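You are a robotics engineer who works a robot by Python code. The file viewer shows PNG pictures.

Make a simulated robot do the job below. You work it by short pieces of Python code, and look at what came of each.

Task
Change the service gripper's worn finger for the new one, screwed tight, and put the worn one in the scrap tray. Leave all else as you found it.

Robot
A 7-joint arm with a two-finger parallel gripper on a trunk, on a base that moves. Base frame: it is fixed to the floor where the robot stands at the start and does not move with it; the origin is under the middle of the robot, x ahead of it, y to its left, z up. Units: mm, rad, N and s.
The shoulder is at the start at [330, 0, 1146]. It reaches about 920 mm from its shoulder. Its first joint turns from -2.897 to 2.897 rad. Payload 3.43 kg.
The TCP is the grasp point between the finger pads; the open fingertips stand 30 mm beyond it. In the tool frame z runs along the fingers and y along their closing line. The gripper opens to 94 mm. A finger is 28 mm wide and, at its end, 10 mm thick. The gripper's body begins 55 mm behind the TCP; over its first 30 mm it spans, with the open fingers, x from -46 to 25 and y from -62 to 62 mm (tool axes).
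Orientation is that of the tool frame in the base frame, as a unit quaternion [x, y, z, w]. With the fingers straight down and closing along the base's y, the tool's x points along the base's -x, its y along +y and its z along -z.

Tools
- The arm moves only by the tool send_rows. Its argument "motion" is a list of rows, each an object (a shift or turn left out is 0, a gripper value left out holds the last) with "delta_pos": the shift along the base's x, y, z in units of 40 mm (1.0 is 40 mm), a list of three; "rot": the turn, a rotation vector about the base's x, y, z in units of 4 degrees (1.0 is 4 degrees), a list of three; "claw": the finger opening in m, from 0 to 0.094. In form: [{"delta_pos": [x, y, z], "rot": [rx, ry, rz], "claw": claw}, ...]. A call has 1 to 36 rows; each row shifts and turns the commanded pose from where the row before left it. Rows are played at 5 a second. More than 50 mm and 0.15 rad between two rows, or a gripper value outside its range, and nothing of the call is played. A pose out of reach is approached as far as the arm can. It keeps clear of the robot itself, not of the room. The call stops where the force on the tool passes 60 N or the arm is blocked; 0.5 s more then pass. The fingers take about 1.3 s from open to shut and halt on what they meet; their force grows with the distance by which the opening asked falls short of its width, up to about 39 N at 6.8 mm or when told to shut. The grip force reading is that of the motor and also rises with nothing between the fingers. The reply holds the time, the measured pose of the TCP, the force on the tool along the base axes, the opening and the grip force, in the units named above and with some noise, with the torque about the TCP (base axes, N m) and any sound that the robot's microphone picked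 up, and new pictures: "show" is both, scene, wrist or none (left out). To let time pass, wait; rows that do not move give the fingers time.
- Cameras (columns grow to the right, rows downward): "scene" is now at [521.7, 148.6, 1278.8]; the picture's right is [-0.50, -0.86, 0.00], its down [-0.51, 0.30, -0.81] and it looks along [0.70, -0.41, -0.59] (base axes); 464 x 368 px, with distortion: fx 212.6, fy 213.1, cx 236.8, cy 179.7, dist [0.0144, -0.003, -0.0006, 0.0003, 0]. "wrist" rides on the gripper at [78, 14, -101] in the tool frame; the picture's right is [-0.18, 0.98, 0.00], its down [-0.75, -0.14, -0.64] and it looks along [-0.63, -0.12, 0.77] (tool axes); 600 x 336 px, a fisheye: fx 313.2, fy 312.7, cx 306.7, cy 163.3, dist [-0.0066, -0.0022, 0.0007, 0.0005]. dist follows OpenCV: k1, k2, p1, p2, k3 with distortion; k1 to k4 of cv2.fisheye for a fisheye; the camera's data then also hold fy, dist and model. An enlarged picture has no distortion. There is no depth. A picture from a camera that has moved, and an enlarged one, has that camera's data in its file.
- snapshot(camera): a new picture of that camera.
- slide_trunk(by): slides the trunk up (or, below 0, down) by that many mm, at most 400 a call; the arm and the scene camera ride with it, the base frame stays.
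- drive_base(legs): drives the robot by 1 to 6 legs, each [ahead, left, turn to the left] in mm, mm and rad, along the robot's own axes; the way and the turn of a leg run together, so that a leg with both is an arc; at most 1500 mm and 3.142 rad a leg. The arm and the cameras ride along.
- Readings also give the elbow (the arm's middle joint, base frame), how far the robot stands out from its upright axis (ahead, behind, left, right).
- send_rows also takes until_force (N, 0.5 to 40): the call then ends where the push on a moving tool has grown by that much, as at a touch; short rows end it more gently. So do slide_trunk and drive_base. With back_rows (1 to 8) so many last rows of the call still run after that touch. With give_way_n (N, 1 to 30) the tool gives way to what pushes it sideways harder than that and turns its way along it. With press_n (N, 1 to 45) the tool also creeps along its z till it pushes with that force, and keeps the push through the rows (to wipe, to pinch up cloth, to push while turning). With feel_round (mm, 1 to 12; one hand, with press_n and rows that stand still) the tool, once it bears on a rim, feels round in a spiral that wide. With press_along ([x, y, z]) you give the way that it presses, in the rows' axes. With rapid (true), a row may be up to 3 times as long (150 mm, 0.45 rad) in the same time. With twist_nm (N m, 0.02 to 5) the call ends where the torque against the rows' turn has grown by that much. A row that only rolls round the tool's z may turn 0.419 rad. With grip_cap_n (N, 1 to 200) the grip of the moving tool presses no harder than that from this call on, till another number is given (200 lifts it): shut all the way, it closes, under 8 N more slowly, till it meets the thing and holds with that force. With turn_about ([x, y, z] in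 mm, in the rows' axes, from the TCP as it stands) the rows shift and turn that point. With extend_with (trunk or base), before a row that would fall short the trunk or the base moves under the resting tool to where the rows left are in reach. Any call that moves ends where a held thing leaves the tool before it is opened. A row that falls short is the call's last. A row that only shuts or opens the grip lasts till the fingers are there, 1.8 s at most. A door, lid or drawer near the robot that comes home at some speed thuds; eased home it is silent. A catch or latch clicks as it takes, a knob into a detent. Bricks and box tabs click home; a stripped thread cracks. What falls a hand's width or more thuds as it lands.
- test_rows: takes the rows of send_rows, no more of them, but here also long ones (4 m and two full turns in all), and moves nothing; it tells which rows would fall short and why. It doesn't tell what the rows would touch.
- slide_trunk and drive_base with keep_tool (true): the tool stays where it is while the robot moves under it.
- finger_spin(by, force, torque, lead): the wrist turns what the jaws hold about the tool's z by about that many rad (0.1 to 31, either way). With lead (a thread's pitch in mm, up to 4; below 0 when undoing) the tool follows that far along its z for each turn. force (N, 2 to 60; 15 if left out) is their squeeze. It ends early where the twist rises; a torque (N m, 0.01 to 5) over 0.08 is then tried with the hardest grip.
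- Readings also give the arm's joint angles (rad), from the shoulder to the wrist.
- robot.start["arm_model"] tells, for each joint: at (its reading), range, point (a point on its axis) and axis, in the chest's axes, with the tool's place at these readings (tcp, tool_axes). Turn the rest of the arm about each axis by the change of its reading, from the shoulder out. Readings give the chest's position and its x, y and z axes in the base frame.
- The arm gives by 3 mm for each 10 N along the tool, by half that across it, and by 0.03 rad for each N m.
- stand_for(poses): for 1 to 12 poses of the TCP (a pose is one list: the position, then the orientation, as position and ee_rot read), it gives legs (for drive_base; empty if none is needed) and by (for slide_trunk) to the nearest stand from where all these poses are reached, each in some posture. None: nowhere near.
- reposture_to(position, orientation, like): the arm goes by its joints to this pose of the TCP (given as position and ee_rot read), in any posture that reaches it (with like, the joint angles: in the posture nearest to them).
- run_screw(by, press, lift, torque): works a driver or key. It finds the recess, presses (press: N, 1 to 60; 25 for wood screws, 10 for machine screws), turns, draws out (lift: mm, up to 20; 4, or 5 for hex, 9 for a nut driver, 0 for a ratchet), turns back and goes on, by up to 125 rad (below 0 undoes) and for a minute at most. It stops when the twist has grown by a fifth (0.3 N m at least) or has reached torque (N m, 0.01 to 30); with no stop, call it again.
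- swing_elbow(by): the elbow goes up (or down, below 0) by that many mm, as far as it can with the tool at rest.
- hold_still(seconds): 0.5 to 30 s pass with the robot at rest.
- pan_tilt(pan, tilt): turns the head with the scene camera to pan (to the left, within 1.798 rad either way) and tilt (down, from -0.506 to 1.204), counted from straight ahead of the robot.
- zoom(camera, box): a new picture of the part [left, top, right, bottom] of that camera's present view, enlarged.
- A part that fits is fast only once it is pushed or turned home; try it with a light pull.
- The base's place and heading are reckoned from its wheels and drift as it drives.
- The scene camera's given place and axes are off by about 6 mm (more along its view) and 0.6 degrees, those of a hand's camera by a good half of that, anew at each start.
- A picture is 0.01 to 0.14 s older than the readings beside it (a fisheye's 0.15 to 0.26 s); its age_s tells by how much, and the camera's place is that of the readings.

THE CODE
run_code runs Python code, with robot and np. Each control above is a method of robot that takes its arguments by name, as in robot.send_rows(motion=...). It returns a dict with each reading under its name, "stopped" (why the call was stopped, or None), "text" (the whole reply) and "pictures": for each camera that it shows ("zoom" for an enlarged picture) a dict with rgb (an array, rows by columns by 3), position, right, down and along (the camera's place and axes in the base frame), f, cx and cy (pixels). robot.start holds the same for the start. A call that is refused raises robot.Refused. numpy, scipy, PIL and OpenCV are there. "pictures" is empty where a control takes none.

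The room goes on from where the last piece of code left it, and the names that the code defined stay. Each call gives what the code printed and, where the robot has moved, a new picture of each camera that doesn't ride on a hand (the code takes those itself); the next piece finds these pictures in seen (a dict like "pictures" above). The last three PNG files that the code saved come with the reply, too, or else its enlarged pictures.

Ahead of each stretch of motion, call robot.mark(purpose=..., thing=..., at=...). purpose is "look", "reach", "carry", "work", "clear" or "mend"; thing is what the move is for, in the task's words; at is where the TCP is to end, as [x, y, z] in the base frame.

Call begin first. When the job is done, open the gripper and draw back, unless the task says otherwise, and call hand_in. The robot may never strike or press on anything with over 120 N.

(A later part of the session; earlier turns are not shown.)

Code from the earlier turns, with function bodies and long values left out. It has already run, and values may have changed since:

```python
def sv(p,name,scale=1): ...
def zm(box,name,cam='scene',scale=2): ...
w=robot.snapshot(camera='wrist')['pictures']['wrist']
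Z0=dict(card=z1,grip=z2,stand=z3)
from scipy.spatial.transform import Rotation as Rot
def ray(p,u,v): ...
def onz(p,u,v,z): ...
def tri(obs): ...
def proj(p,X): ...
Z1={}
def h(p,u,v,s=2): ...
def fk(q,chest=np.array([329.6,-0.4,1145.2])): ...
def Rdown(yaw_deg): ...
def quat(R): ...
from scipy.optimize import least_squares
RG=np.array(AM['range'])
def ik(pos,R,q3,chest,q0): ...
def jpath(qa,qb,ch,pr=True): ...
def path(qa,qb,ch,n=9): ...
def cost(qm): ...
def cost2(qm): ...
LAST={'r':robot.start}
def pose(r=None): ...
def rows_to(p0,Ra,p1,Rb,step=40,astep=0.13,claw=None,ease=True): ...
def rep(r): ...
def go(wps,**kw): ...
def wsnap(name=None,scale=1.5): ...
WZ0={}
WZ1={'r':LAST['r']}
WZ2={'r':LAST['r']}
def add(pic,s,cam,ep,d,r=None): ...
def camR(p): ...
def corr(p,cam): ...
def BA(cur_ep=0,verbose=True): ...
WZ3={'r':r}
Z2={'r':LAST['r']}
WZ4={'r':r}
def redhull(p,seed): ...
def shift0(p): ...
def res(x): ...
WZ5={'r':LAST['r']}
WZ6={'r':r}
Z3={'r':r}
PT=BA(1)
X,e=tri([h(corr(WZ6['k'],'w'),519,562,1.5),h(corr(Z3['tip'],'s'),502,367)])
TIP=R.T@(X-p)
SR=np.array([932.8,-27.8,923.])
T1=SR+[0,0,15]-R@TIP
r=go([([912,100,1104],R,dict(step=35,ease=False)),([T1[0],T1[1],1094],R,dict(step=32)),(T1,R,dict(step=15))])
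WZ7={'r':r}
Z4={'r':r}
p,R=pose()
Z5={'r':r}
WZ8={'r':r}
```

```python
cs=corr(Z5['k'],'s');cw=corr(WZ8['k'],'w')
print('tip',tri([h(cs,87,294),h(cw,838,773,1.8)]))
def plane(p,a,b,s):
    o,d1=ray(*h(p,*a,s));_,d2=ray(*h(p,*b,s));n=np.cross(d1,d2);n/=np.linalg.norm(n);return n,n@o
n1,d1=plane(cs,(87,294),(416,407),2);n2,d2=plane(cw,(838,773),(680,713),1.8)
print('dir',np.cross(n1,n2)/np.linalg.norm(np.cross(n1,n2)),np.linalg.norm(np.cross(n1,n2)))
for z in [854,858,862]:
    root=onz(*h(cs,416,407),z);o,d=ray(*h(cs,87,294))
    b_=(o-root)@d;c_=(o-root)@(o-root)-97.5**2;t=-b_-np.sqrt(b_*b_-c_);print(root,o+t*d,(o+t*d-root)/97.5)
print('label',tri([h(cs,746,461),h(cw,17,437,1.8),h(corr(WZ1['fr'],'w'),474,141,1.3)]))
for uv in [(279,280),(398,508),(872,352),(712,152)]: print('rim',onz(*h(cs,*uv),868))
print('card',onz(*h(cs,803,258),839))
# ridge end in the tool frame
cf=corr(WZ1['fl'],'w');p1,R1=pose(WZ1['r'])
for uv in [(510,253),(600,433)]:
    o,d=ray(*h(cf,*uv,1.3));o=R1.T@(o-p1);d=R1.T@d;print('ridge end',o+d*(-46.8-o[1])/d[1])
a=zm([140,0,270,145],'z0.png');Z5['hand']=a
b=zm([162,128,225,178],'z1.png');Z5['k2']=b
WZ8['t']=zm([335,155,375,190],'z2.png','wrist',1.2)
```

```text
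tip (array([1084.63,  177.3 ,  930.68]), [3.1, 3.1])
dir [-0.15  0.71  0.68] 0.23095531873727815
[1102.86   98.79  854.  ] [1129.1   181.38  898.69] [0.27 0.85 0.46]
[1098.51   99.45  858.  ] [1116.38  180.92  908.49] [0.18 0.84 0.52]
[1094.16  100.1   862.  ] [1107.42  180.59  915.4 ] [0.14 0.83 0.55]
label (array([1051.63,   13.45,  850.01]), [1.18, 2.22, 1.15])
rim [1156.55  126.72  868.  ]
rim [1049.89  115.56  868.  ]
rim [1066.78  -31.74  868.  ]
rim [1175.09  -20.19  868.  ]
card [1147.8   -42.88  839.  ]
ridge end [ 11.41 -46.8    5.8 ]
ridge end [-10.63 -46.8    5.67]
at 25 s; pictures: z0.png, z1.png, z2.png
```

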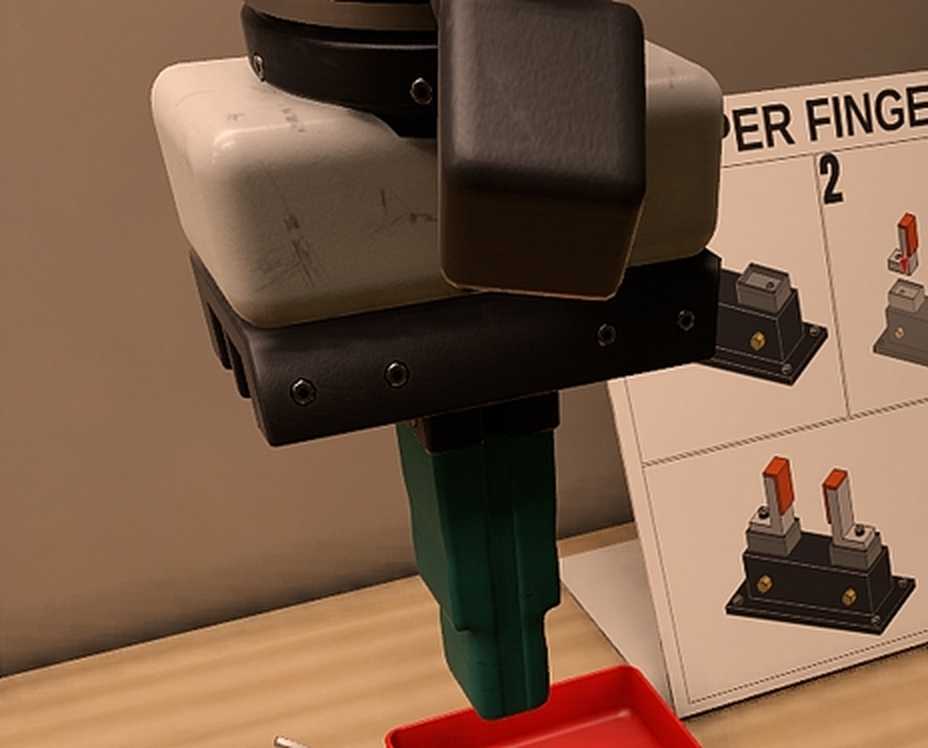

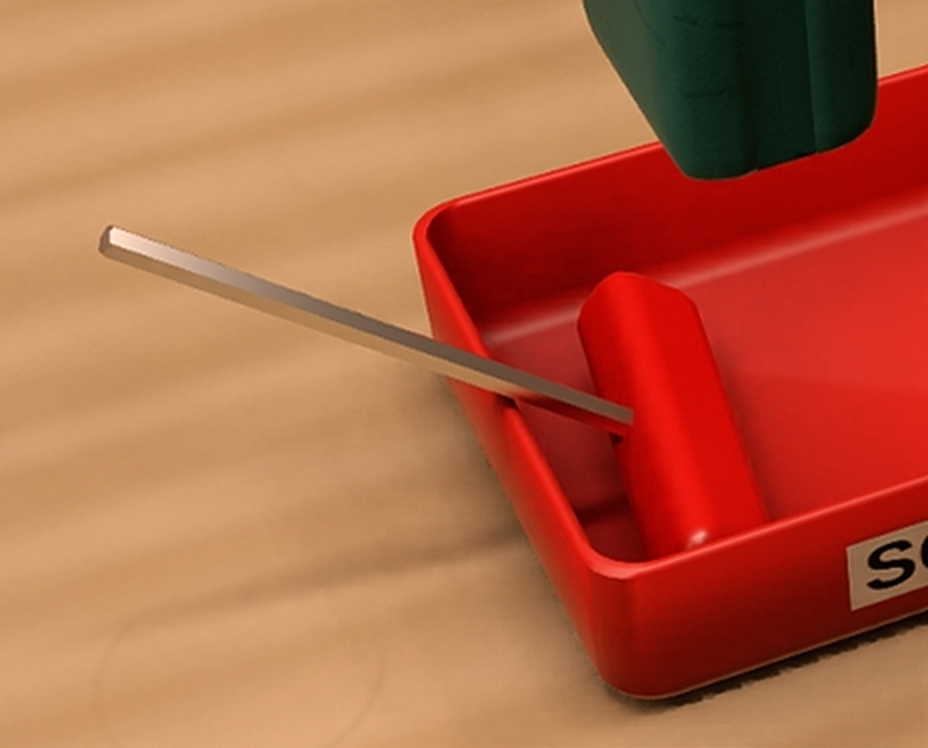

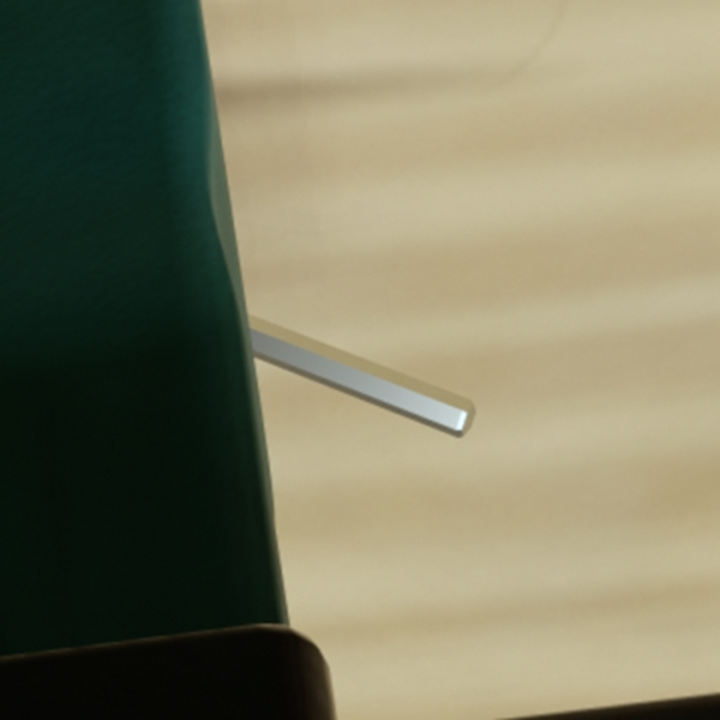

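```python
print('tip',tri([h(corr(Z5['k2'],'s'),106,241),h(corr(WZ8['t'],'w'),468,418,1.2)]))
print(WZ8['t']['position'],WZ8['k']['position'],WZ7['g']['position'],Z5['k2']['position'],Z2['g']['position'],Z5['k2']['along'],Z2['g']['along'])
for P_,uv in [(Z5['k'],(87,294)),(Z5['k2'],(106,241))]: print(onz(*h(corr(P_,'s'),*uv),920))
for P_,uv,s in [(WZ8['k'],(838,773),1.8),(WZ8['t'],(468,418),1.2)]: print(onz(*h(corr(P_,'w'),*uv,s),920))
def pj(p,cam,X,s): return (proj(corr(p,cam),X)+0.5)*s-0.5
print(pj(Z5['k'],'s',[PT['oBL'],PT['oFR'],PT['sL']],2),'(681,493) (803,553) (641,712)')
print(pj(WZ7['g'],'w',[PT['oBL'],PT['pBL'],PT['sL']],1.8),'(66,634) (527,393) (205,353)')
Z6={'r':r};Z6['k']=zm([162,128,225,178],'z0.png')
WZ9={'r':r};WZ9['g']=zm([150,0,330,115],'z1.png','wrist',1.8)
WZ9['t']=zm([335,155,375,190],'z2.png','wrist',1.2)
```

```text
tip (array([1084.9 ,  177.74,  930.26]), [3.24, 3.24])
[ 831.5  121.  1202.2] [ 831.5  121.  1202.2] [ 831.1  121.1 1202.5] [ 658.9  167.6 1256.3] [ 658.9  167.7 1262.5] [ 0.62 -0.22 -0.75] [ 0.62 -0.22 -0.75]
[1101.45  180.38  920.  ]
[1101.3   180.94  920.  ]
[1092.11  176.64  920.  ]
[1091.88  176.88  920.  ]
[[681.86 493.74]
 [802.34 549.86]
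 [639.81 708.96]] (681,493) (803,553) (641,712)
[[ 68.13 662.31]
 [533.66 411.71]
 [214.37 374.58]] (66,634) (527,393) (205,353)
at 25 s; pictures: z0.png, z1.png, z2.png
```

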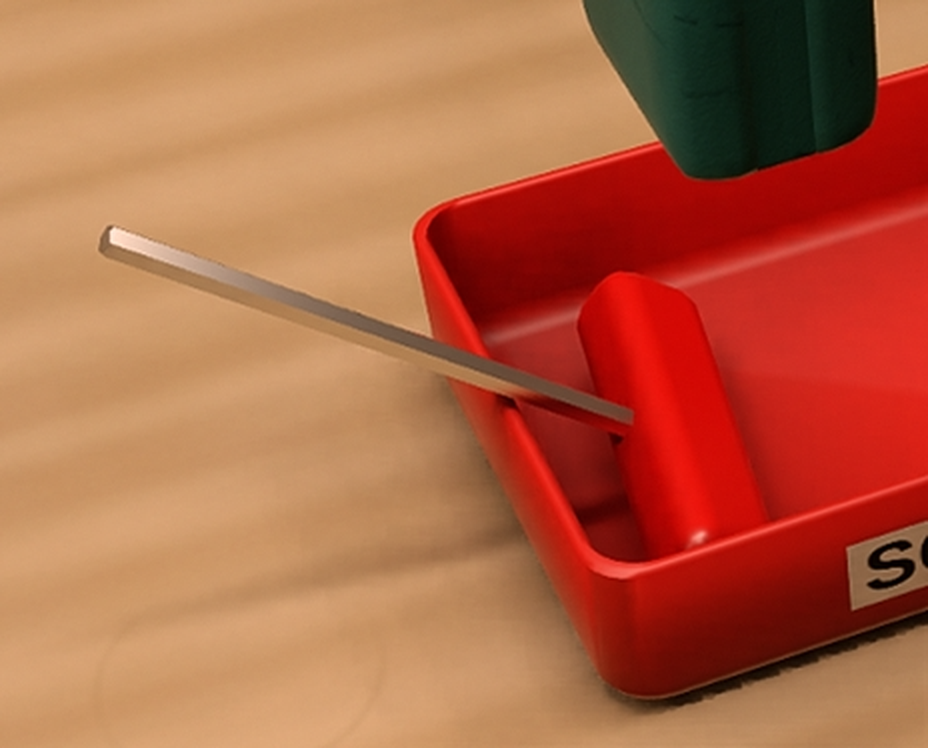

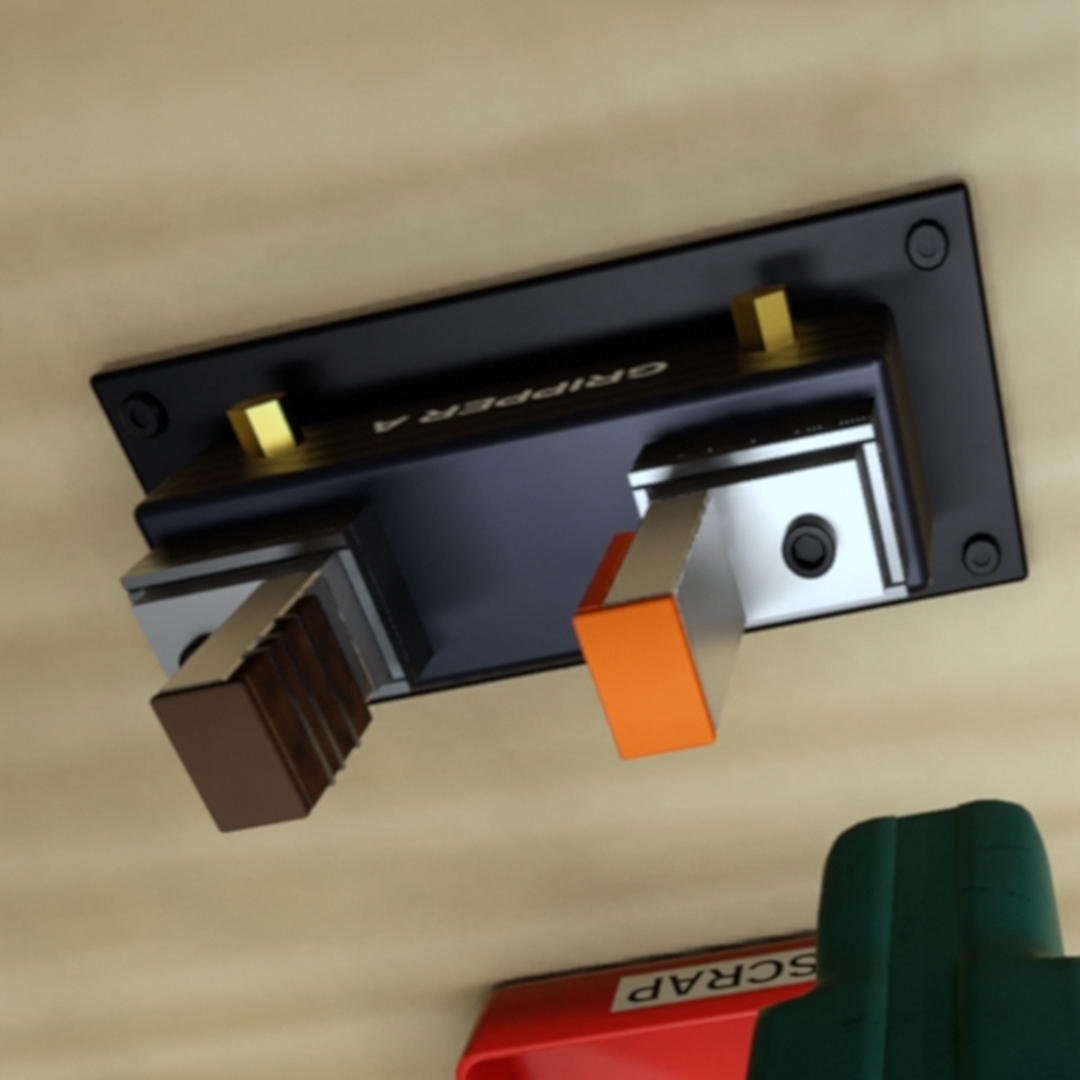

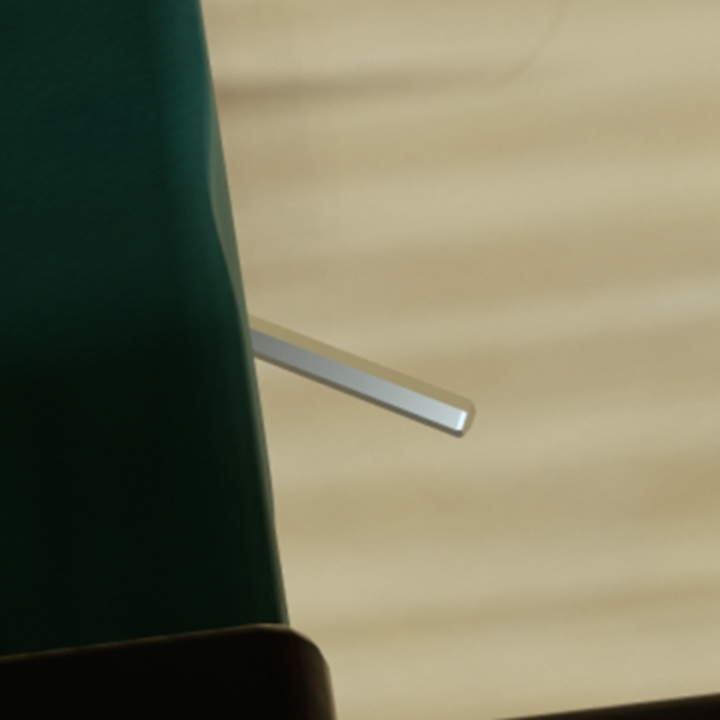

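```python
d=dict(oFL=(677,608),oFR=(573,623),oBR=(621,759),oBL=(714,743),bFL=(241,686),bFR=(151,703),bBR=(221,833),bBL=(307,817),sL=(808,551),pFL=(966,187),pBL=(1027,579),pFR=(90,380))
for k,v in d.items(): print(k,v,pj(WZ9['g'],'w',PT[k],1.8)[0],onz(*h(corr(WZ9['g'],'w'),*v,1.8),PT[k][2])-PT[k])
for P_,rr in [(WZ9['g'],LAST['r']),(WZ6['k'],WZ6['r']),(WZ4['k'],WZ4['r']),(WZ2['g'],WZ2['r'])]:
    p,R=pose(rr);print(R.T@(P_['position']-p),Rot.from_matrix(R.T@camR(P_)).as_rotvec(degrees=True))
```

```text
oFL (677, 608) [666.29 611.23] [-0.39  1.7   0.  ]
oFR (573, 623) [570.58 628.16] [-0.77  0.54  0.  ]
oBR (621, 759) [620.19 772.34] [-2.28  0.6   0.  ]
oBL (714, 743) [709.3  757.27] [-2.37  1.15  0.  ]
bFL (241, 686) [237.03 694.05] [-1.25  1.08  0.  ]
bFR (151, 703) [146.61 713.42] [-1.64  1.36  0.  ]
bBR (221, 833) [219.93 844.88] [-2.15  0.97  0.  ]
bBL (307, 817) [303.54 828.96] [-2.1   1.29  0.  ]
sL (808, 551) [808.83 561.43] [-1.84  0.08  0.  ]
pFL (966, 187) [963.17 198.01] [-1.85  0.67  0.  ]
pBL (1027, 579) [1026.17  586.93] [-1.8   0.26  0.  ]
pFR (90, 380) [ 88.77 390.78] [-2.06  1.13  0.  ]
[  75.52   14.9  -101.65] [-28.76 -34.92  96.22]
[ 75.93  14.39 -99.82] [-29.02 -34.97  95.99]
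[  77.34   14.55 -101.64] [-28.86 -34.89  96.11]
[  76.14   13.99 -103.17] [-29.07 -34.8   96.09]
at 25 s; pictures: none, as the robot has not moved
```

```python
for i in range(6):
    rr=robot.snapshot(camera='wrist');P_=rr['pictures']['wrist']
    if i==0: print(rr['text'],rr.keys())
    print(P_['position'],np.array(P_['along'])*1000,np.array(P_['right'])*1000,rr.get('position'),rr.get('ee_rot'),rr.get('clock'))
Rtc=np.array([[-0.1832,0.9831,0],[-0.7538,-0.1405,-0.6418],[-0.6311,-0.1175,0.7669]]).T
for P_,rr in [(w,robot.start),(WZ0['g'],WZ0['r']),(WZ1['fl'],WZ1['r']),(WZ2['g'],WZ2['r']),(WZ3['g'],WZ3['r']),(WZ4['k'],WZ4['r']),(WZ5['k'],WZ5['r']),(WZ6['k'],WZ6['r']),(WZ9['g'],LAST['r'])]:
    p,R=pose(rr);Rt=camR(P_)@Rtc.T
    pf=fk(np.array(rr['joint angles']),np.zeros(3))[0]@np.array(rr['chest axes'])+rr['chest position']
    print(p,P_['position']-Rt@[77.5,14,-101.2]-p,Rot.from_matrix(Rt@R.T).as_rotvec(degrees=True),pf-p,rr['chest axes'][0],rr['robot x, y, heading'])
```

```text
taken dict_keys(['stopped', 'text', 'taken', 'pictures'])
[ 831.5  121.  1202.2] [ 639.8  -51.2 -766.7] [ 78.2 996.9  -1.3] None None None
[ 831.5  121.  1202.2] [ 639.8  -51.2 -766.7] [ 78.2 996.9  -1.3] None None None
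[ 831.5  121.  1202.2] [ 639.8  -51.2 -766.7] [ 78.2 996.9  -1.3] None None None
[ 831.5  121.  1202.2] [ 639.8  -51.2 -766.7] [ 78.2 996.9  -1.3] None None None
[ 831.5  121.  1202.2] [ 639.8  -51.2 -766.7] [ 78.2 996.9  -1.3] None None None
[ 831.5  121.  1202.2] [ 639.8  -51.2 -766.7] [ 78.2 996.9  -1.3] None None None
[ 441.7 -271.4 1042.9] [ 0.12 -1.09  0.08] [ 0.   -0.12 -0.  ] [-0.91 -1.6   0.71] [1.0, 0.0, -0.0002] [-2.2, 1.0, -0.003]
[ 769.2 -242.5 1058.5] [ 1.15 -0.33 -0.35] [-0.01  0.09 -0.02] [-0.07  0.39 -0.32] [1.0, 0.0, -0.0002] [-2.2, 1.0, -0.003]
[ 987.4 -180.2 1054.8] [0.82 1.18 0.24] [-0.02 -0.07 -0.18] [ 0.61 -0.29  0.24] [1.0, 0.0001, -0.0003] [-2.2, 1.0, -0.003]
[ 955.6  251.  1055.9] [1.36 0.28 1.95] [ 0.12 -0.   -0.05] [-0.36 -0.82  0.74] [1.0, 0.0, -0.0003] [-2.2, 1.0, -0.003]
[ 954.   251.7 1055.6] [ 1.07 -0.03 -0.54] [-0.1  -0.01 -0.11] [ 1.3  -0.97  1.8 ] [1.0, 0.0024, -0.0002] [137.8, -1.6, 0.007]
[ 888.3  252.1 1016.5] [-0.03  0.32  0.35] [-0.04  0.07 -0.12] [-1.16  0.05  1.41] [1.0, 0.0024, -0.0002] [137.8, -1.6, 0.007]
[889.6 251.5 957.9] [ 1.84  0.15 -2.25] [-0.02  0.04 -0.14] [-0.03  0.34  0.19] [1.0, 0.0024, -0.0002] [137.8, -1.6, 0.007]
[ 888.3  251.9 1091.8] [ 1.67  0.5  -1.27] [-0.03 -0.09 -0.02] [-0.34 -0.27 -0.06] [1.0, 0.0024, -0.0002] [137.8, -1.6, 0.007]
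[ 908.4  114.5 1100.7] [1.65 0.64 0.31] [-0.08  0.12 -0.24] [-0.33 -0.19  0.89] [1.0, 0.0028, -0.0003] [137.8, -1.6, 0.009]
at 25 s; pictures: none, as the robot has not moved
```

```python
add(WZ9['g'],1.8,'w',1,d)
c6=corr(Z6['k'],'s')
for z in [852,862]:
    A_=onz(*h(c6,697,305),z);B_=onz(*h(c6,766,520),z);print(A_,B_,np.degrees(np.arctan2(*(A_-B_)[1::-1])))
print('rim contact',onz(*h(c6,515,402),868),onz(*h(c6,515,402),864))
# camera housing in the tool frame, from two scene views
def toolray(P_,cam,rr,uv,s):
    p,R=pose(rr);c=corr(P_,cam);c=dict(c);c['position']=R.T@(c['position']-p)
    for k in ['right','down','along']: c[k]=R.T@c[k]
    return h(c,*uv,s)
for a_,b_ in [((342,122),(442,280)),((484,170),(617,295)),((345,50),(445,185)),((500,100),(640,200))]:
    print('cam corner',tri([toolray(Z1['hand'],'s',Z1['hand_r'],a_,2),toolray(Z5['hand'],'s',Z5['r'],b_,2)]))
ROOT=np.array([1097,99.6,859.]);SD_=np.array([0.12,0.83,0.545]);SD_/=np.linalg.norm(SD_)
def grasp(s,alpha,side,beta=0):
    eh=np.cross(s,[0,0,1.]);eh/=np.linalg.norm(eh);n=np.cross(eh,s)
    a=np.radians(alpha);be=np.radians(beta)
    m=-n*np.cos(be)+eh*np.sin(be)
    z=np.cos(a)*s+np.sin(a)*m;x=side*(np.sin(a)*s-np.cos(a)*m)
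    return np.stack([x,np.cross(z,x),z],1)
def atpost(alpha,side,az):
    a=np.radians(alpha);s=np.array([0,0,-1.]);m=np.array([np.cos(np.radians(az)),np.sin(np.radians(az)),0])
    z=np.cos(a)*s+np.sin(a)*m;x=side*(np.sin(a)*s-np.cos(a)*m)
    return np.stack([x,np.cross(z,x),z],1)
ch=np.array(LAST['r']['chest position']);qn=np.array(LAST['r']['joint angles'])
for side,alpha in [(1,68),(-1,85)]:
    Rg=grasp(SD_,alpha,side);Pg=ROOT+SD_*44-Rg[:,2]*20
    print('side',side,Pg,Rg[:,2])
    for q3 in [-1.5,-2.0]:
        q_,e=ik(Pg,Rg,q3,ch,qn*[1,1,1,1,1,1,0]);print(' pick',q_,round(e,2),fk(q_,ch)[2][[3,5]].round().tolist())
    for az in [0,20,40,60]:
        Rp=atpost(alpha,side,az);Pp=np.array([890,252,920])-Rp[:,2]*20
        for q3 in [-1.5,-2.0,-2.4]:
            q_,e=ik(Pp,Rp,q3,ch,np.array([0.3,1.2,q3,2,0.5,-1.2,0]));print(' post',az,q_,round(e,2),fk(q_,ch)[2][[3,5]].round().tolist())
```

```text
[1132.59   78.57  852.  ] [1070.81   81.92  852.  ] -3.1075991792192905
[1121.03   80.7   862.  ] [1060.78   83.97  862.  ] -3.1075991792192657
rim contact [1098.99  119.96  868.  ] [1103.46  119.5   864.  ]
cam corner (array([  82.81,   28.86, -100.41]), [0.49, 0.49])
cam corner (array([ 90.38,   7.43, -98.35]), [0.07, 0.07])
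cam corner (array([  93.75,   30.77, -114.49]), [0.0, 0.0])
cam corner (array([  98.82,    8.46, -111.78]), [0.06, 0.06])
side 1 [1099.93  119.9   894.44] [ 0.12  0.81 -0.57]
 pick [ 0.69  1.33 -1.5   1.42  2.05 -0.92  2.19] 0.0 [[771.0, -200.0, 1054.0], [1076.0, -46.0, 1012.0]]
 pick [ 0.55  1.7  -2.    1.29  2.86 -0.72  1.73] 0.02 [[802.0, -165.0, 1175.0], [1075.0, -44.0, 1015.0]]
 post 0 [ 0.28  0.4  -1.5   2.18 -0.72 -1.72  1.  ] 0.0 [[621.0, -4.0, 801.0], [681.0, 252.0, 1004.0]]
 post 0 [ 0.32  1.1  -2.    2.29 -0.21 -2.01  1.75] 0.03 [[787.0, -70.0, 960.0], [682.0, 246.0, 1003.0]]
 post 0 [-0.01  1.83 -2.4   2.4   0.44 -1.87  2.65] 0.0 [[835.0, 27.0, 1209.0], [681.0, 252.0, 1004.0]]
 post 20 [ 0.57  0.1  -1.5   2.34 -0.5  -1.31  0.48] 0.0 [[524.0, 10.0, 773.0], [694.0, 181.0, 1004.0]]
 post 20 [ 0.63  0.9  -2.    2.37 -0.35 -1.55  1.33] 0.0 [[717.0, -137.0, 899.0], [694.0, 181.0, 1004.0]]
 post 20 [ 0.28  1.72 -2.4   2.43 -0.07 -1.61  2.29] 0.0 [[833.0, -77.0, 1171.0], [694.0, 181.0, 1004.0]]
 post 40 [ 0.83  0.04 -1.5   2.46  0.04 -1.27  0.02] 0.0 [[510.0, 12.0, 771.0], [730.0, 118.0, 1004.0]]
 post 40 [ 0.91  0.84 -2.    2.42 -0.13 -1.09  0.95] 0.0 [[659.0, -187.0, 881.0], [730.0, 118.0, 1004.0]]
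 post 40 [ 0.51  1.74 -2.4   2.37 -0.41 -1.11  2.16] 0.0 [[805.0, -160.0, 1176.0], [730.0, 118.0, 1004.0]]
 post 60 [ 0.97  0.29 -1.5   2.45  0.62 -1.24 -0.12] 0.0 [[562.0, -70.0, 788.0], [786.0, 71.0, 1004.0]]
 post 60 [ 0.97  1.1  -2.    2.38  0.21 -0.63  0.81] 0.0 [[680.0, -248.0, 959.0], [786.0, 71.0, 1004.0]]
 post 60 [ 0.59  1.86 -2.4   2.17 -0.9  -0.61  2.54] 0.0 [[786.0, -179.0, 1221.0], [786.0, 71.0, 1004.0]]
side -1 [1100.52  123.92  898.73] [ 0.09  0.61 -0.79]
 pick [ 0.62  1.39 -1.5   1.46  1.78 -1.08 -0.69] 0.0 [[789.0, -181.0, 1076.0], [1082.0, -1.0, 1060.0]]
 pick [ 0.5   1.78 -2.    1.38  2.46 -0.74 -1.  ] 0.0 [[807.0, -146.0, 1202.0], [1082.0, -1.0, 1060.0]]
 post 0 [ 0.55 -0.05 -1.5   2.05 -1.21 -1.05 -2.18] 0.0 [[476.0, 40.0, 771.0], [666.0, 252.0, 940.0]]
 post 0 [ 0.4   0.82 -2.    2.1  -0.78 -1.84 -1.63] 0.0 [[722.0, -69.0, 876.0], [666.0, 252.0, 940.0]]
 post 0 [ 0.16  1.51 -2.4   2.28 -0.18 -2.01 -0.85] 0.15 [[837.0, -34.0, 1091.0], [673.0, 223.0, 950.0]]
 post 20 [ 0.88 -0.49 -1.5   2.3  -0.48 -0.8   3.03] 0.13 [[389.0, 157.0, 813.0], [685.0, 184.0, 967.0]]
 post 20 [ 0.84  0.44 -2.    2.23 -0.77 -1.23 -2.11] 0.12 [[590.0, -84.0, 799.0], [681.0, 193.0, 960.0]]
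 post 20 [ 0.37  1.41 -2.4   2.27 -0.54 -1.74 -1.07] 0.0 [[816.0, -106.0, 1056.0], [679.0, 175.0, 940.0]]
 post 40 [ 1.16 -0.5  -1.5   2.46  0.23 -1.24  2.48] 0.15 [[434.0, 176.0, 815.0], [728.0, 110.0, 971.0]]
 post 40 [ 1.17  0.4  -2.    2.4  -0.02 -0.93 -2.75] 0.19 [[551.0, -106.0, 794.0], [736.0, 108.0, 978.0]]
 post 40 [ 0.61  1.46 -2.4   2.23 -0.81 -1.17 -1.02] 0.0 [[784.0, -188.0, 1075.0], [718.0, 108.0, 940.0]]
 post 60 [ 1.41 -0.37 -1.5   2.4   0.82 -1.47  2.33] 0.03 [[485.0, 136.0, 795.0], [782.0, 57.0, 945.0]]
 post 60 [ 1.31  0.54 -2.    2.37  0.58 -0.57  3.13] 0.0 [[549.0, -163.0, 816.0], [778.0, 58.0, 940.0]]
 post 60 [ 0.64  1.66 -2.4   2.06 -1.24 -0.8  -0.5 ] 0.0 [[784.0, -201.0, 1146.0], [778.0, 58.0, 940.0]]
at 25 s; pictures: none, as the robot has not moved
```

```python
def nc(P_,uv,s):
    _,u,v=h(P_,*uv,s);return np.array([(u-P_['cx'])/P_['f'],(v-P_['cy'])/P_['f']])*110
for a_,b_ in [((497,373),(424,545)),((549,378),(489,552)),((309,543),(173,748)),((675,556),(658,785))]: print(nc(WZ5['k'],a_,1.5),nc(WZ6['k'],b_,1.5))
SD_=np.array([0.06,0.82,0.57]);SD_/=np.linalg.norm(SD_)
AL=68
Rg=grasp(SD_,AL,1);Pg=ROOT+SD_*43-Rg[:,2]*18
ql,e=ik(Pg+[-20,0,130],Rg,-1.5,ch,np.array([0.69,1.33,-1.5,1.42,2.05,-0.92,2.19]));print(ql,e)
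for az in [15,30]:
  for q3 in [-2.1,-2.3]:
    Rp=atpost(AL,1,az);Pp=np.array([890,252,975])-Rp[:,2]*18
    qp,e=ik(Pp,Rp,q3,ch,np.array([0.3,1.7,q3,2.4,0,-1.5,2.2]));print(az,qp,e)
    jpath(ql,qp,ch)
```

```text
[ -3.89 -37.03] [ -3.84 -36.98]
[ -0.73 -36.73] [ -0.87 -36.66]
[-15.28 -26.73] [-15.33 -27.69]
[  6.9  -25.94] [  6.86 -26.  ]
[ 0.74  1.6  -1.5   1.51  2.35 -0.95  2.19] 7.027381411061182e-12
15 [ 0.38  1.55 -2.1   2.48  0.03 -1.77  1.98] 7.576781060211002e-10
0.0 [1078.  120. 1023.] [ 0.06  0.83 -0.55] [ 769. -221. 1155.] 0
0.12 [1046.  130.  961.] [-0.02  0.63 -0.78] [ 779. -207. 1150.] 57
0.25 [1024.  130.  916.] [-0.01  0.38 -0.93] [ 788. -193. 1145.] 99
0.38 [1010.  132.  891.] [ 0.1   0.14 -0.98] [ 796. -179. 1140.] 123
0.5 [999. 141. 884.] [ 0.28 -0.02 -0.96] [ 804. -165. 1134.] 127
0.62 [985. 162. 892.] [ 0.49 -0.09 -0.87] [ 811. -150. 1129.] 113
0.75 [962. 191. 913.] [ 0.68 -0.05 -0.73] [ 816. -135. 1124.] 86
0.88 [924. 223. 944.] [ 0.83  0.08 -0.56] [ 822. -120. 1119.] 47
1.0 [874. 248. 982.] [ 0.9   0.24 -0.37] [ 826. -106. 1115.] 0
15 [ 0.23  1.89 -2.3   2.51  0.16 -1.66  2.37] 5.750906021354176e-14
0.0 [1078.  120. 1023.] [ 0.06  0.83 -0.55] [ 769. -221. 1155.] 0
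0.12 [1046.  135.  966.] [-0.02  0.61 -0.8 ] [ 782. -202. 1165.] 51
0.25 [1023.  137.  927.] [-0.    0.33 -0.95] [ 793. -181. 1175.] 87
0.38 [1009.  136.  906.] [ 0.12  0.07 -0.99] [ 803. -161. 1185.] 106
0.5 [999. 143. 903.] [ 0.31 -0.11 -0.94] [ 811. -140. 1195.] 107
0.62 [986. 161. 913.] [ 0.53 -0.18 -0.83] [ 817. -119. 1205.] 93
0.75 [963. 188. 931.] [ 0.72 -0.12 -0.68] [ 822.  -98. 1215.] 68
0.88 [926. 219. 954.] [ 0.85  0.03 -0.52] [ 825.  -77. 1225.] 37
1.0 [874. 248. 982.] [ 0.9   0.24 -0.37] [ 826.  -56. 1236.] 0
30 [ 0.58  1.51 -2.1   2.5  -0.12 -1.39  1.77] 8.443754892676778e-11
0.0 [1078.  120. 1023.] [ 0.06  0.83 -0.55] [ 769. -221. 1155.] 0
0.12 [1058.  119.  963.] [ 0.04  0.65 -0.76] [ 774. -215. 1148.] 58
0.25 [1044.  116.  920.] [ 0.08  0.44 -0.89] [ 778. -209. 1141.] 99
0.38 [1033.  117.  896.] [ 0.19  0.26 -0.95] [ 782. -203. 1134.] 121
0.5 [1022.  129.  889.] [ 0.35  0.14 -0.93] [ 785. -198. 1127.] 125
0.62 [1004.  152.  895.] [ 0.52  0.11 -0.85] [ 788. -192. 1120.] 113
0.75 [976. 184. 913.] [ 0.67  0.17 -0.72] [ 791. -186. 1113.] 87
0.88 [932. 217. 943.] [ 0.77  0.3  -0.56] [ 794. -180. 1106.] 50
1.0 [876. 244. 982.] [ 0.8   0.46 -0.37] [ 796. -174. 1099.] 0
30 [ 0.43  1.86 -2.3   2.49 -0.13 -1.34  2.2 ] 6.87481195761203e-15
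0.0 [1078.  120. 1023.] [ 0.06  0.83 -0.55] [ 769. -221. 1155.] 0
0.12 [1060.  121.  968.] [ 0.04  0.61 -0.79] [ 777. -209. 1164.] 52
0.25 [1049.  116.  932.] [ 0.11  0.36 -0.93] [ 784. -197. 1172.] 88
0.38 [1043.  115.  916.] [ 0.25  0.15 -0.96] [ 790. -185. 1181.] 104
0.5 [1035.  125.  914.] [ 0.43  0.02 -0.9 ] [ 796. -174. 1189.] 102
0.62 [1019.  148.  923.] [ 0.61 -0.   -0.79] [ 801. -162. 1198.] 87
0.75 [988. 180. 939.] [ 0.75  0.09 -0.66] [ 805. -150. 1207.] 65
0.88 [940. 214. 958.] [ 0.82  0.25 -0.51] [ 808. -138. 1215.] 36
1.0 [876. 244. 982.] [ 0.8   0.46 -0.37] [ 810. -127. 1225.] 0
at 25 s; pictures: none, as the robot has not moved
```

```python
def simrows(qs,ch,wps,n=12):
    q_=np.array(qs,float);p0,Ra,_=fk(q_,ch)
    for P1,Rb in wps:
        rv=Rot.from_matrix(Rb@Ra.T).as_rotvec()
        for s in np.linspace(0,1,n+1)[1:]:
            Pt=p0+(P1-p0)*s;Rt=Rot.from_rotvec(rv*s).as_matrix()@Ra;qp_=q_.copy()
            def res(x):
                p,R,_=fk(x,ch);return np.r_[(p-Pt)/100,Rot.from_matrix(R@Rt.T).as_rotvec(),0.02*(x-qp_)]
            q_=least_squares(res,np.clip(q_,RG[:,0]+1e-4,RG[:,1]-1e-4),bounds=(RG[:,0],RG[:,1])).x
        f=fk(q_,ch);print(q_,f[0].round(),f[2][[3,5]].round().tolist())
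        p0,Ra=np.array(P1,float),Rb
    return q_
def testw(wps):
    p,R=pose();rows=[]
    for P1,R1 in wps:
        rows.append({'delta_pos':((np.array(P1)-p)/40).tolist(),'rot':(Rot.from_matrix(R1@R.T).as_rotvec(degrees=True)/4).tolist()});p,R=np.array(P1,float),R1
    print(robot.test_rows(motion=rows)['text'])
for az in [35,50,60]:
    Rp=atpost(AL,1,az);Pp=np.array([890,252,975])-Rp[:,2]*18
    wps=[(Pg-Rg[:,2]*30+[0,0,40],Rg),(Pg,Rg),(Pg+[0,0,110],Rg),(Pp+[0,0,30],Rp),(Pp-[0,0,53],Rp)]
    print(az);simrows(qn,ch,wps);testw(wps)
```

```text
35
[ 0.72  1.36 -1.39  1.4   2.12 -1.08  2.14] [1097.   95.  950.] [[768.0, -211.0, 1071.0], [1084.0, -76.0, 1062.0]]
[ 0.66  1.28 -1.43  1.35  2.08 -1.03  2.09] [1098.  120.  893.] [[774.0, -191.0, 1042.0], [1086.0, -51.0, 1006.0]]
[ 0.68  1.44 -1.35  1.43  2.14 -1.08  2.23] [1098.  120. 1003.] [[779.0, -204.0, 1101.0], [1086.0, -51.0, 1116.0]]
[ 0.63  1.64 -2.06  2.53 -0.06 -1.24  1.81] [ 876.  242. 1012.] [[790.0, -191.0, 1150.0], [721.0, 133.0, 1089.0]]
[ 0.61  1.47 -2.25  2.39 -0.3  -1.21  1.83] [876. 242. 929.] [[787.0, -186.0, 1083.0], [721.0, 133.0, 1006.0]]
every row is in reach
50
[ 0.72  1.36 -1.39  1.4   2.12 -1.08  2.14] [1097.   95.  950.] [[768.0, -211.0, 1071.0], [1084.0, -76.0, 1062.0]]
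[ 0.66  1.28 -1.43  1.35  2.08 -1.03  2.09] [1098.  120.  893.] [[774.0, -191.0, 1042.0], [1086.0, -51.0, 1006.0]]
[ 0.68  1.44 -1.35  1.43  2.14 -1.08  2.23] [1098.  120. 1003.] [[779.0, -204.0, 1101.0], [1086.0, -51.0, 1116.0]]
[ 0.82  1.43 -1.93  2.49  0.05 -0.86  1.36] [ 879.  239. 1012.] [[744.0, -244.0, 1075.0], [757.0, 94.0, 1089.0]]
[ 0.86  1.23 -2.1   2.37 -0.16 -0.78  1.31] [879. 239. 929.] [[717.0, -240.0, 1001.0], [757.0, 94.0, 1005.0]]
every row is in reach
60
[ 0.72  1.36 -1.39  1.4   2.12 -1.08  2.14] [1097.   95.  950.] [[768.0, -211.0, 1071.0], [1084.0, -76.0, 1062.0]]
[ 0.66  1.28 -1.43  1.35  2.08 -1.03  2.09] [1098.  120.  893.] [[774.0, -191.0, 1042.0], [1086.0, -51.0, 1006.0]]
[ 0.68  1.44 -1.35  1.43  2.14 -1.08  2.23] [1098.  120. 1003.] [[779.0, -204.0, 1101.0], [1086.0, -51.0, 1116.0]]
[ 0.9   1.35 -1.86  2.47  0.29 -0.66  1.03] [ 882.  238. 1012.] [[722.0, -258.0, 1051.0], [787.0, 73.0, 1088.0]]
[ 0.95  1.17 -2.03  2.36  0.13 -0.59  0.94] [882. 238. 929.] [[693.0, -251.0, 981.0], [787.0, 73.0, 1005.0]]
every row is in reach
at 25 s; pictures: scene
```

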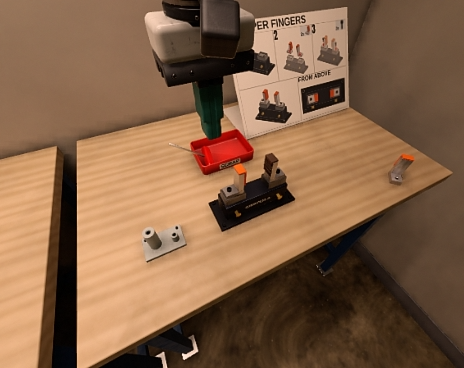

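```python
PAIRS=[(w,robot.start),(WZ0['g'],WZ0['r']),(WZ1['fl'],WZ1['r']),(WZ2['g'],WZ2['r']),(WZ3['g'],WZ3['r']),(WZ4['k'],WZ4['r']),(WZ5['k'],WZ5['r']),(WZ6['k'],WZ6['r']),(WZ9['g'],LAST['r'])]
HE={}
def fitHE():
    HE['R']=Rot.from_matrix(np.array([pose(rr)[1].T@camR(P_) for P_,rr in PAIRS])).mean().as_matrix()
    HE['c']=np.mean([(camR(P_)@HE['R'].T).T@(P_['position']-pose(rr)[0]) for P_,rr in PAIRS],0)
fitHE();print(HE['c'])
def tp(P_):
    Rt=Rot.from_matrix(camR(P_)@HE['R'].T).as_matrix();return np.array(P_['position'])-Rt@HE['c'],Rt
def cur(): return tp(wsnap())
def go(wps,**kw):
    p,R=cur();rows=[]
    for w_ in wps:
        p1=np.array(w_[0],float);R1=w_[1] if w_[1] is not None else R
        o=w_[2] if len(w_)>2 else {}
        rows+=rows_to(p,R,p1,R1,**o);p,R=p1,R1
    rows+=kw.pop('tail',[])
    r=rep(robot.send_rows(motion=rows,**kw))
    if r.get('heard'): print('heard',r['heard'])
    if not r['stopped']: PAIRS.append(({k:v for k,v in wsnap().items() if k!='rgb'},r))
    pc,Rc=cur();print('  cam-pose',pc,'err',pc-p,Rot.from_matrix(Rc@R.T).as_rotvec(degrees=True))
    return r
P1=Pg-Rg[:,2]*35+[0,0,35]
robot.mark(purpose='mend',thing='hex key',at=Pg.tolist())
r=go([(P1,Rg,dict(step=25,astep=0.11,claw=0.04))])
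import time;time.sleep(0.5)
W6=wsnap('z0.png')
WZ10={'r':r};WZ10['k']=zm([220,0,400,200],'z1.png','wrist',1.8)
Z7={'r':r};Z7['k']=zm([160,95,260,185],'z2.png')
```

```text
[  76.38   14.23 -101.05]
t 29.3 stop None pos [1097.1   89.1  948.9] yaw/ry/rx [-92.17  -3.84  56.61] F [-0.4, -0.1, 0.2] T [0.02, 0.0, 0.0] w 40.0 gf 0.1 
  q [0.731, 1.351, -1.377, 1.405, 2.11, -1.094, 2.138] elbow [766.1, -214.5, 1065.7] chest [470.4, -0.7, 1140.6]
  cam-pose [1097.3    88.29  948.47] err [ 0.95 -2.36  0.9 ] [-0.13 -0.21 -0.2 ]
at 29 s; pictures: scene, z0.png, z1.png, z2.png
```

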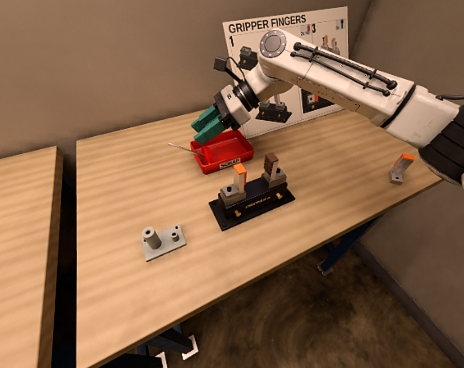

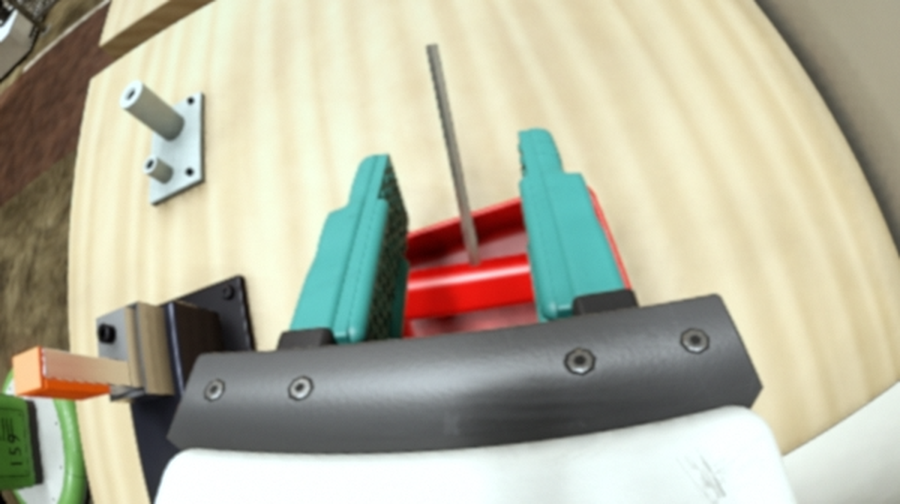

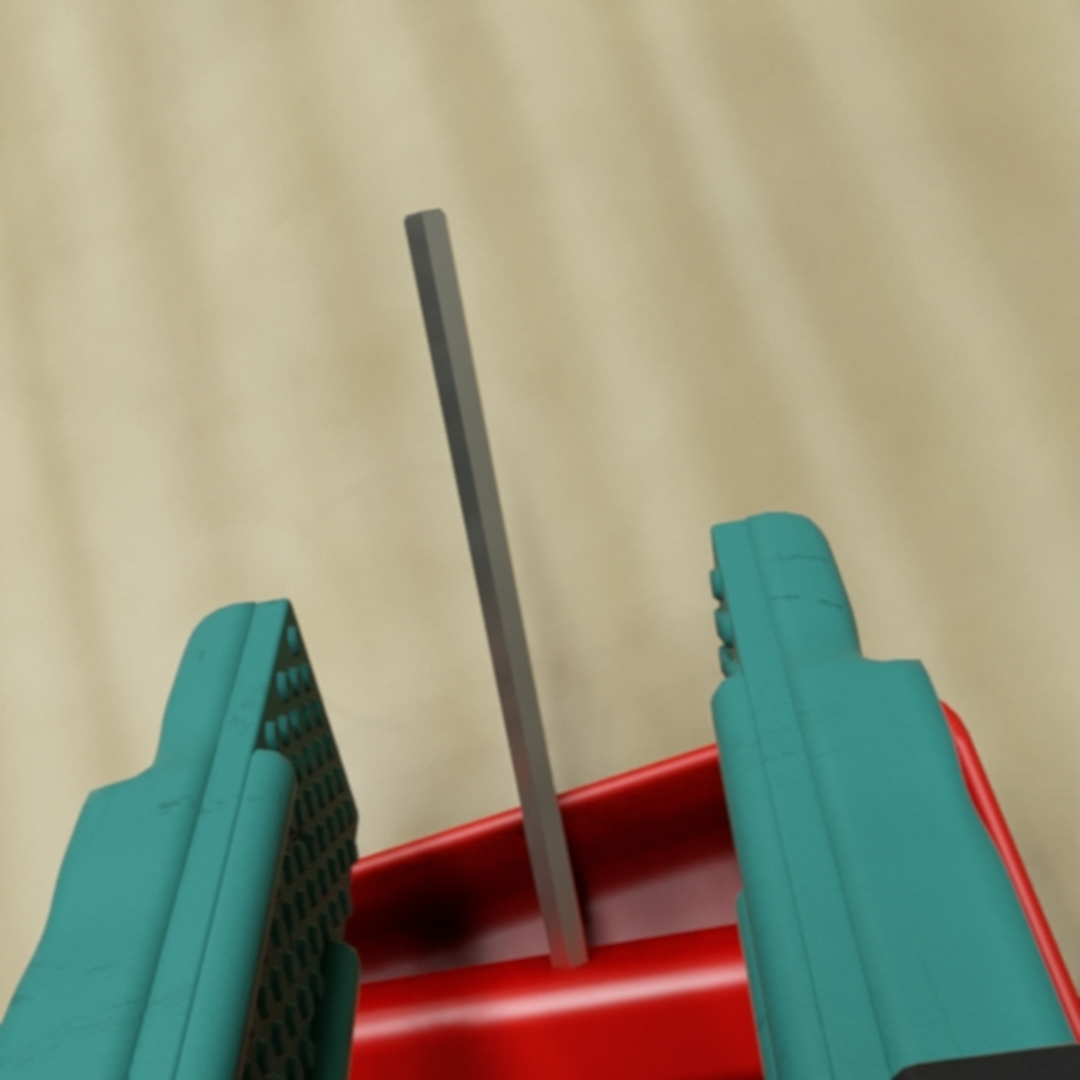

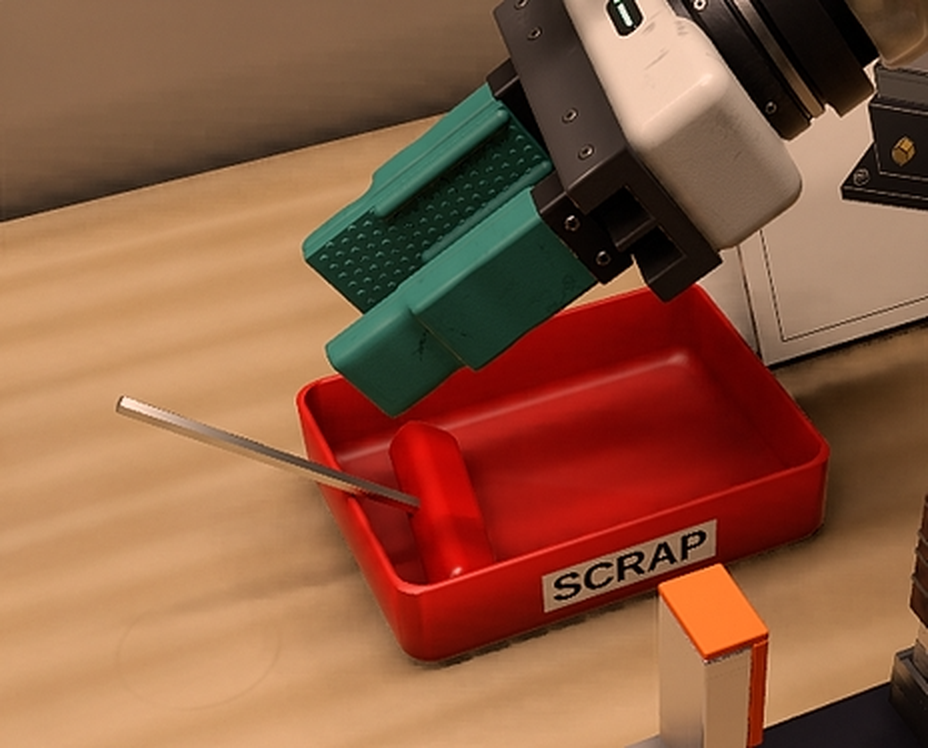

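```python
cw=corr(WZ10['k'],'w');cs=corr(Z7['k'],'s')
tip,e1=tri([h(cw,424,215,1.8),h(cs,122,405)]);root,e2=tri([h(cw,570,958,1.8),h(cs,417,505)])
print(tip,e1,root,e2,np.linalg.norm(tip-root),(tip-root)/np.linalg.norm(tip-root))
pc,Rc=cur()
print(pj(Z7['k'],'s',[pc+Rc@np.array(v) for v in [(23.84,-39.25,-64.18),(23.84,-21.52,-64.18),(23.84,21.52,-64.18),(13.45,20.8,30)]],2),'(586,151) (570,115) (534,33) (305,256)')
print(pj(W6,'w',[PT['post'],PT['rest'],PT['sL']],1.5),'(130,96) (150,164)')
print('rim',tri([h(cw,541,799,1.8),h(cs,351,494)]))
```

```text
[1096.99  181.48  923.1 ] [0.56, 0.56] [1093.34  102.17  863.14] [0.73, 0.73] 99.49023888235034 [0.04 0.8  0.6 ]
[[587.49 150.62]
 [572.09 114.24]
 [537.6   32.78]
 [307.41 257.27]] (586,151) (570,115) (534,33) (305,256)
[[125.01  96.55]
 [145.37 167.52]
 [ 98.09 335.55]] (130,96) (150,164)
rim (array([1094.12,  122.57,  873.57]), [1.13, 1.13])
at 29 s; pictures: none, as the robot has not moved
```

```python
SD_=(tip-root)/np.linalg.norm(tip-root)
Rg=grasp(SD_,AL,1);Pg=root+SD_*45-Rg[:,2]*18
robot.mark(purpose='mend',thing='hex key',at=Pg.tolist())
r=go([(Pg,Rg,dict(step=10,claw=0.025))],until_force=5)
time.sleep(0.4)
WZ11={'r':r};WZ11['k']=zm([220,0,400,200],'z1.png','wrist',1.5)
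Z8={'r':r};Z8['k']=zm([160,110,240,180],'z2.png')
```

```text
t 32.1 stop None pos [1093.2  121.9  899.3] yaw/ry/rx [-91.54  -1.89  59.05] F [0.2, -0.3, 0.0] T [0.0, 0.02, 0.01] w 25.2 gf 0.0 
  q [0.667, 1.264, -1.395, 1.349, 2.1, -1.063, 2.058] elbow [771.6, -186.6, 1035.0] chest [469.4, 1.1, 1142.1]
  cam-pose [1093.95  122.92  901.27] err [-0.33  0.29  1.75] [-0.02  0.27  0.2 ]
at 32 s; pictures: scene, z1.png, z2.png
```

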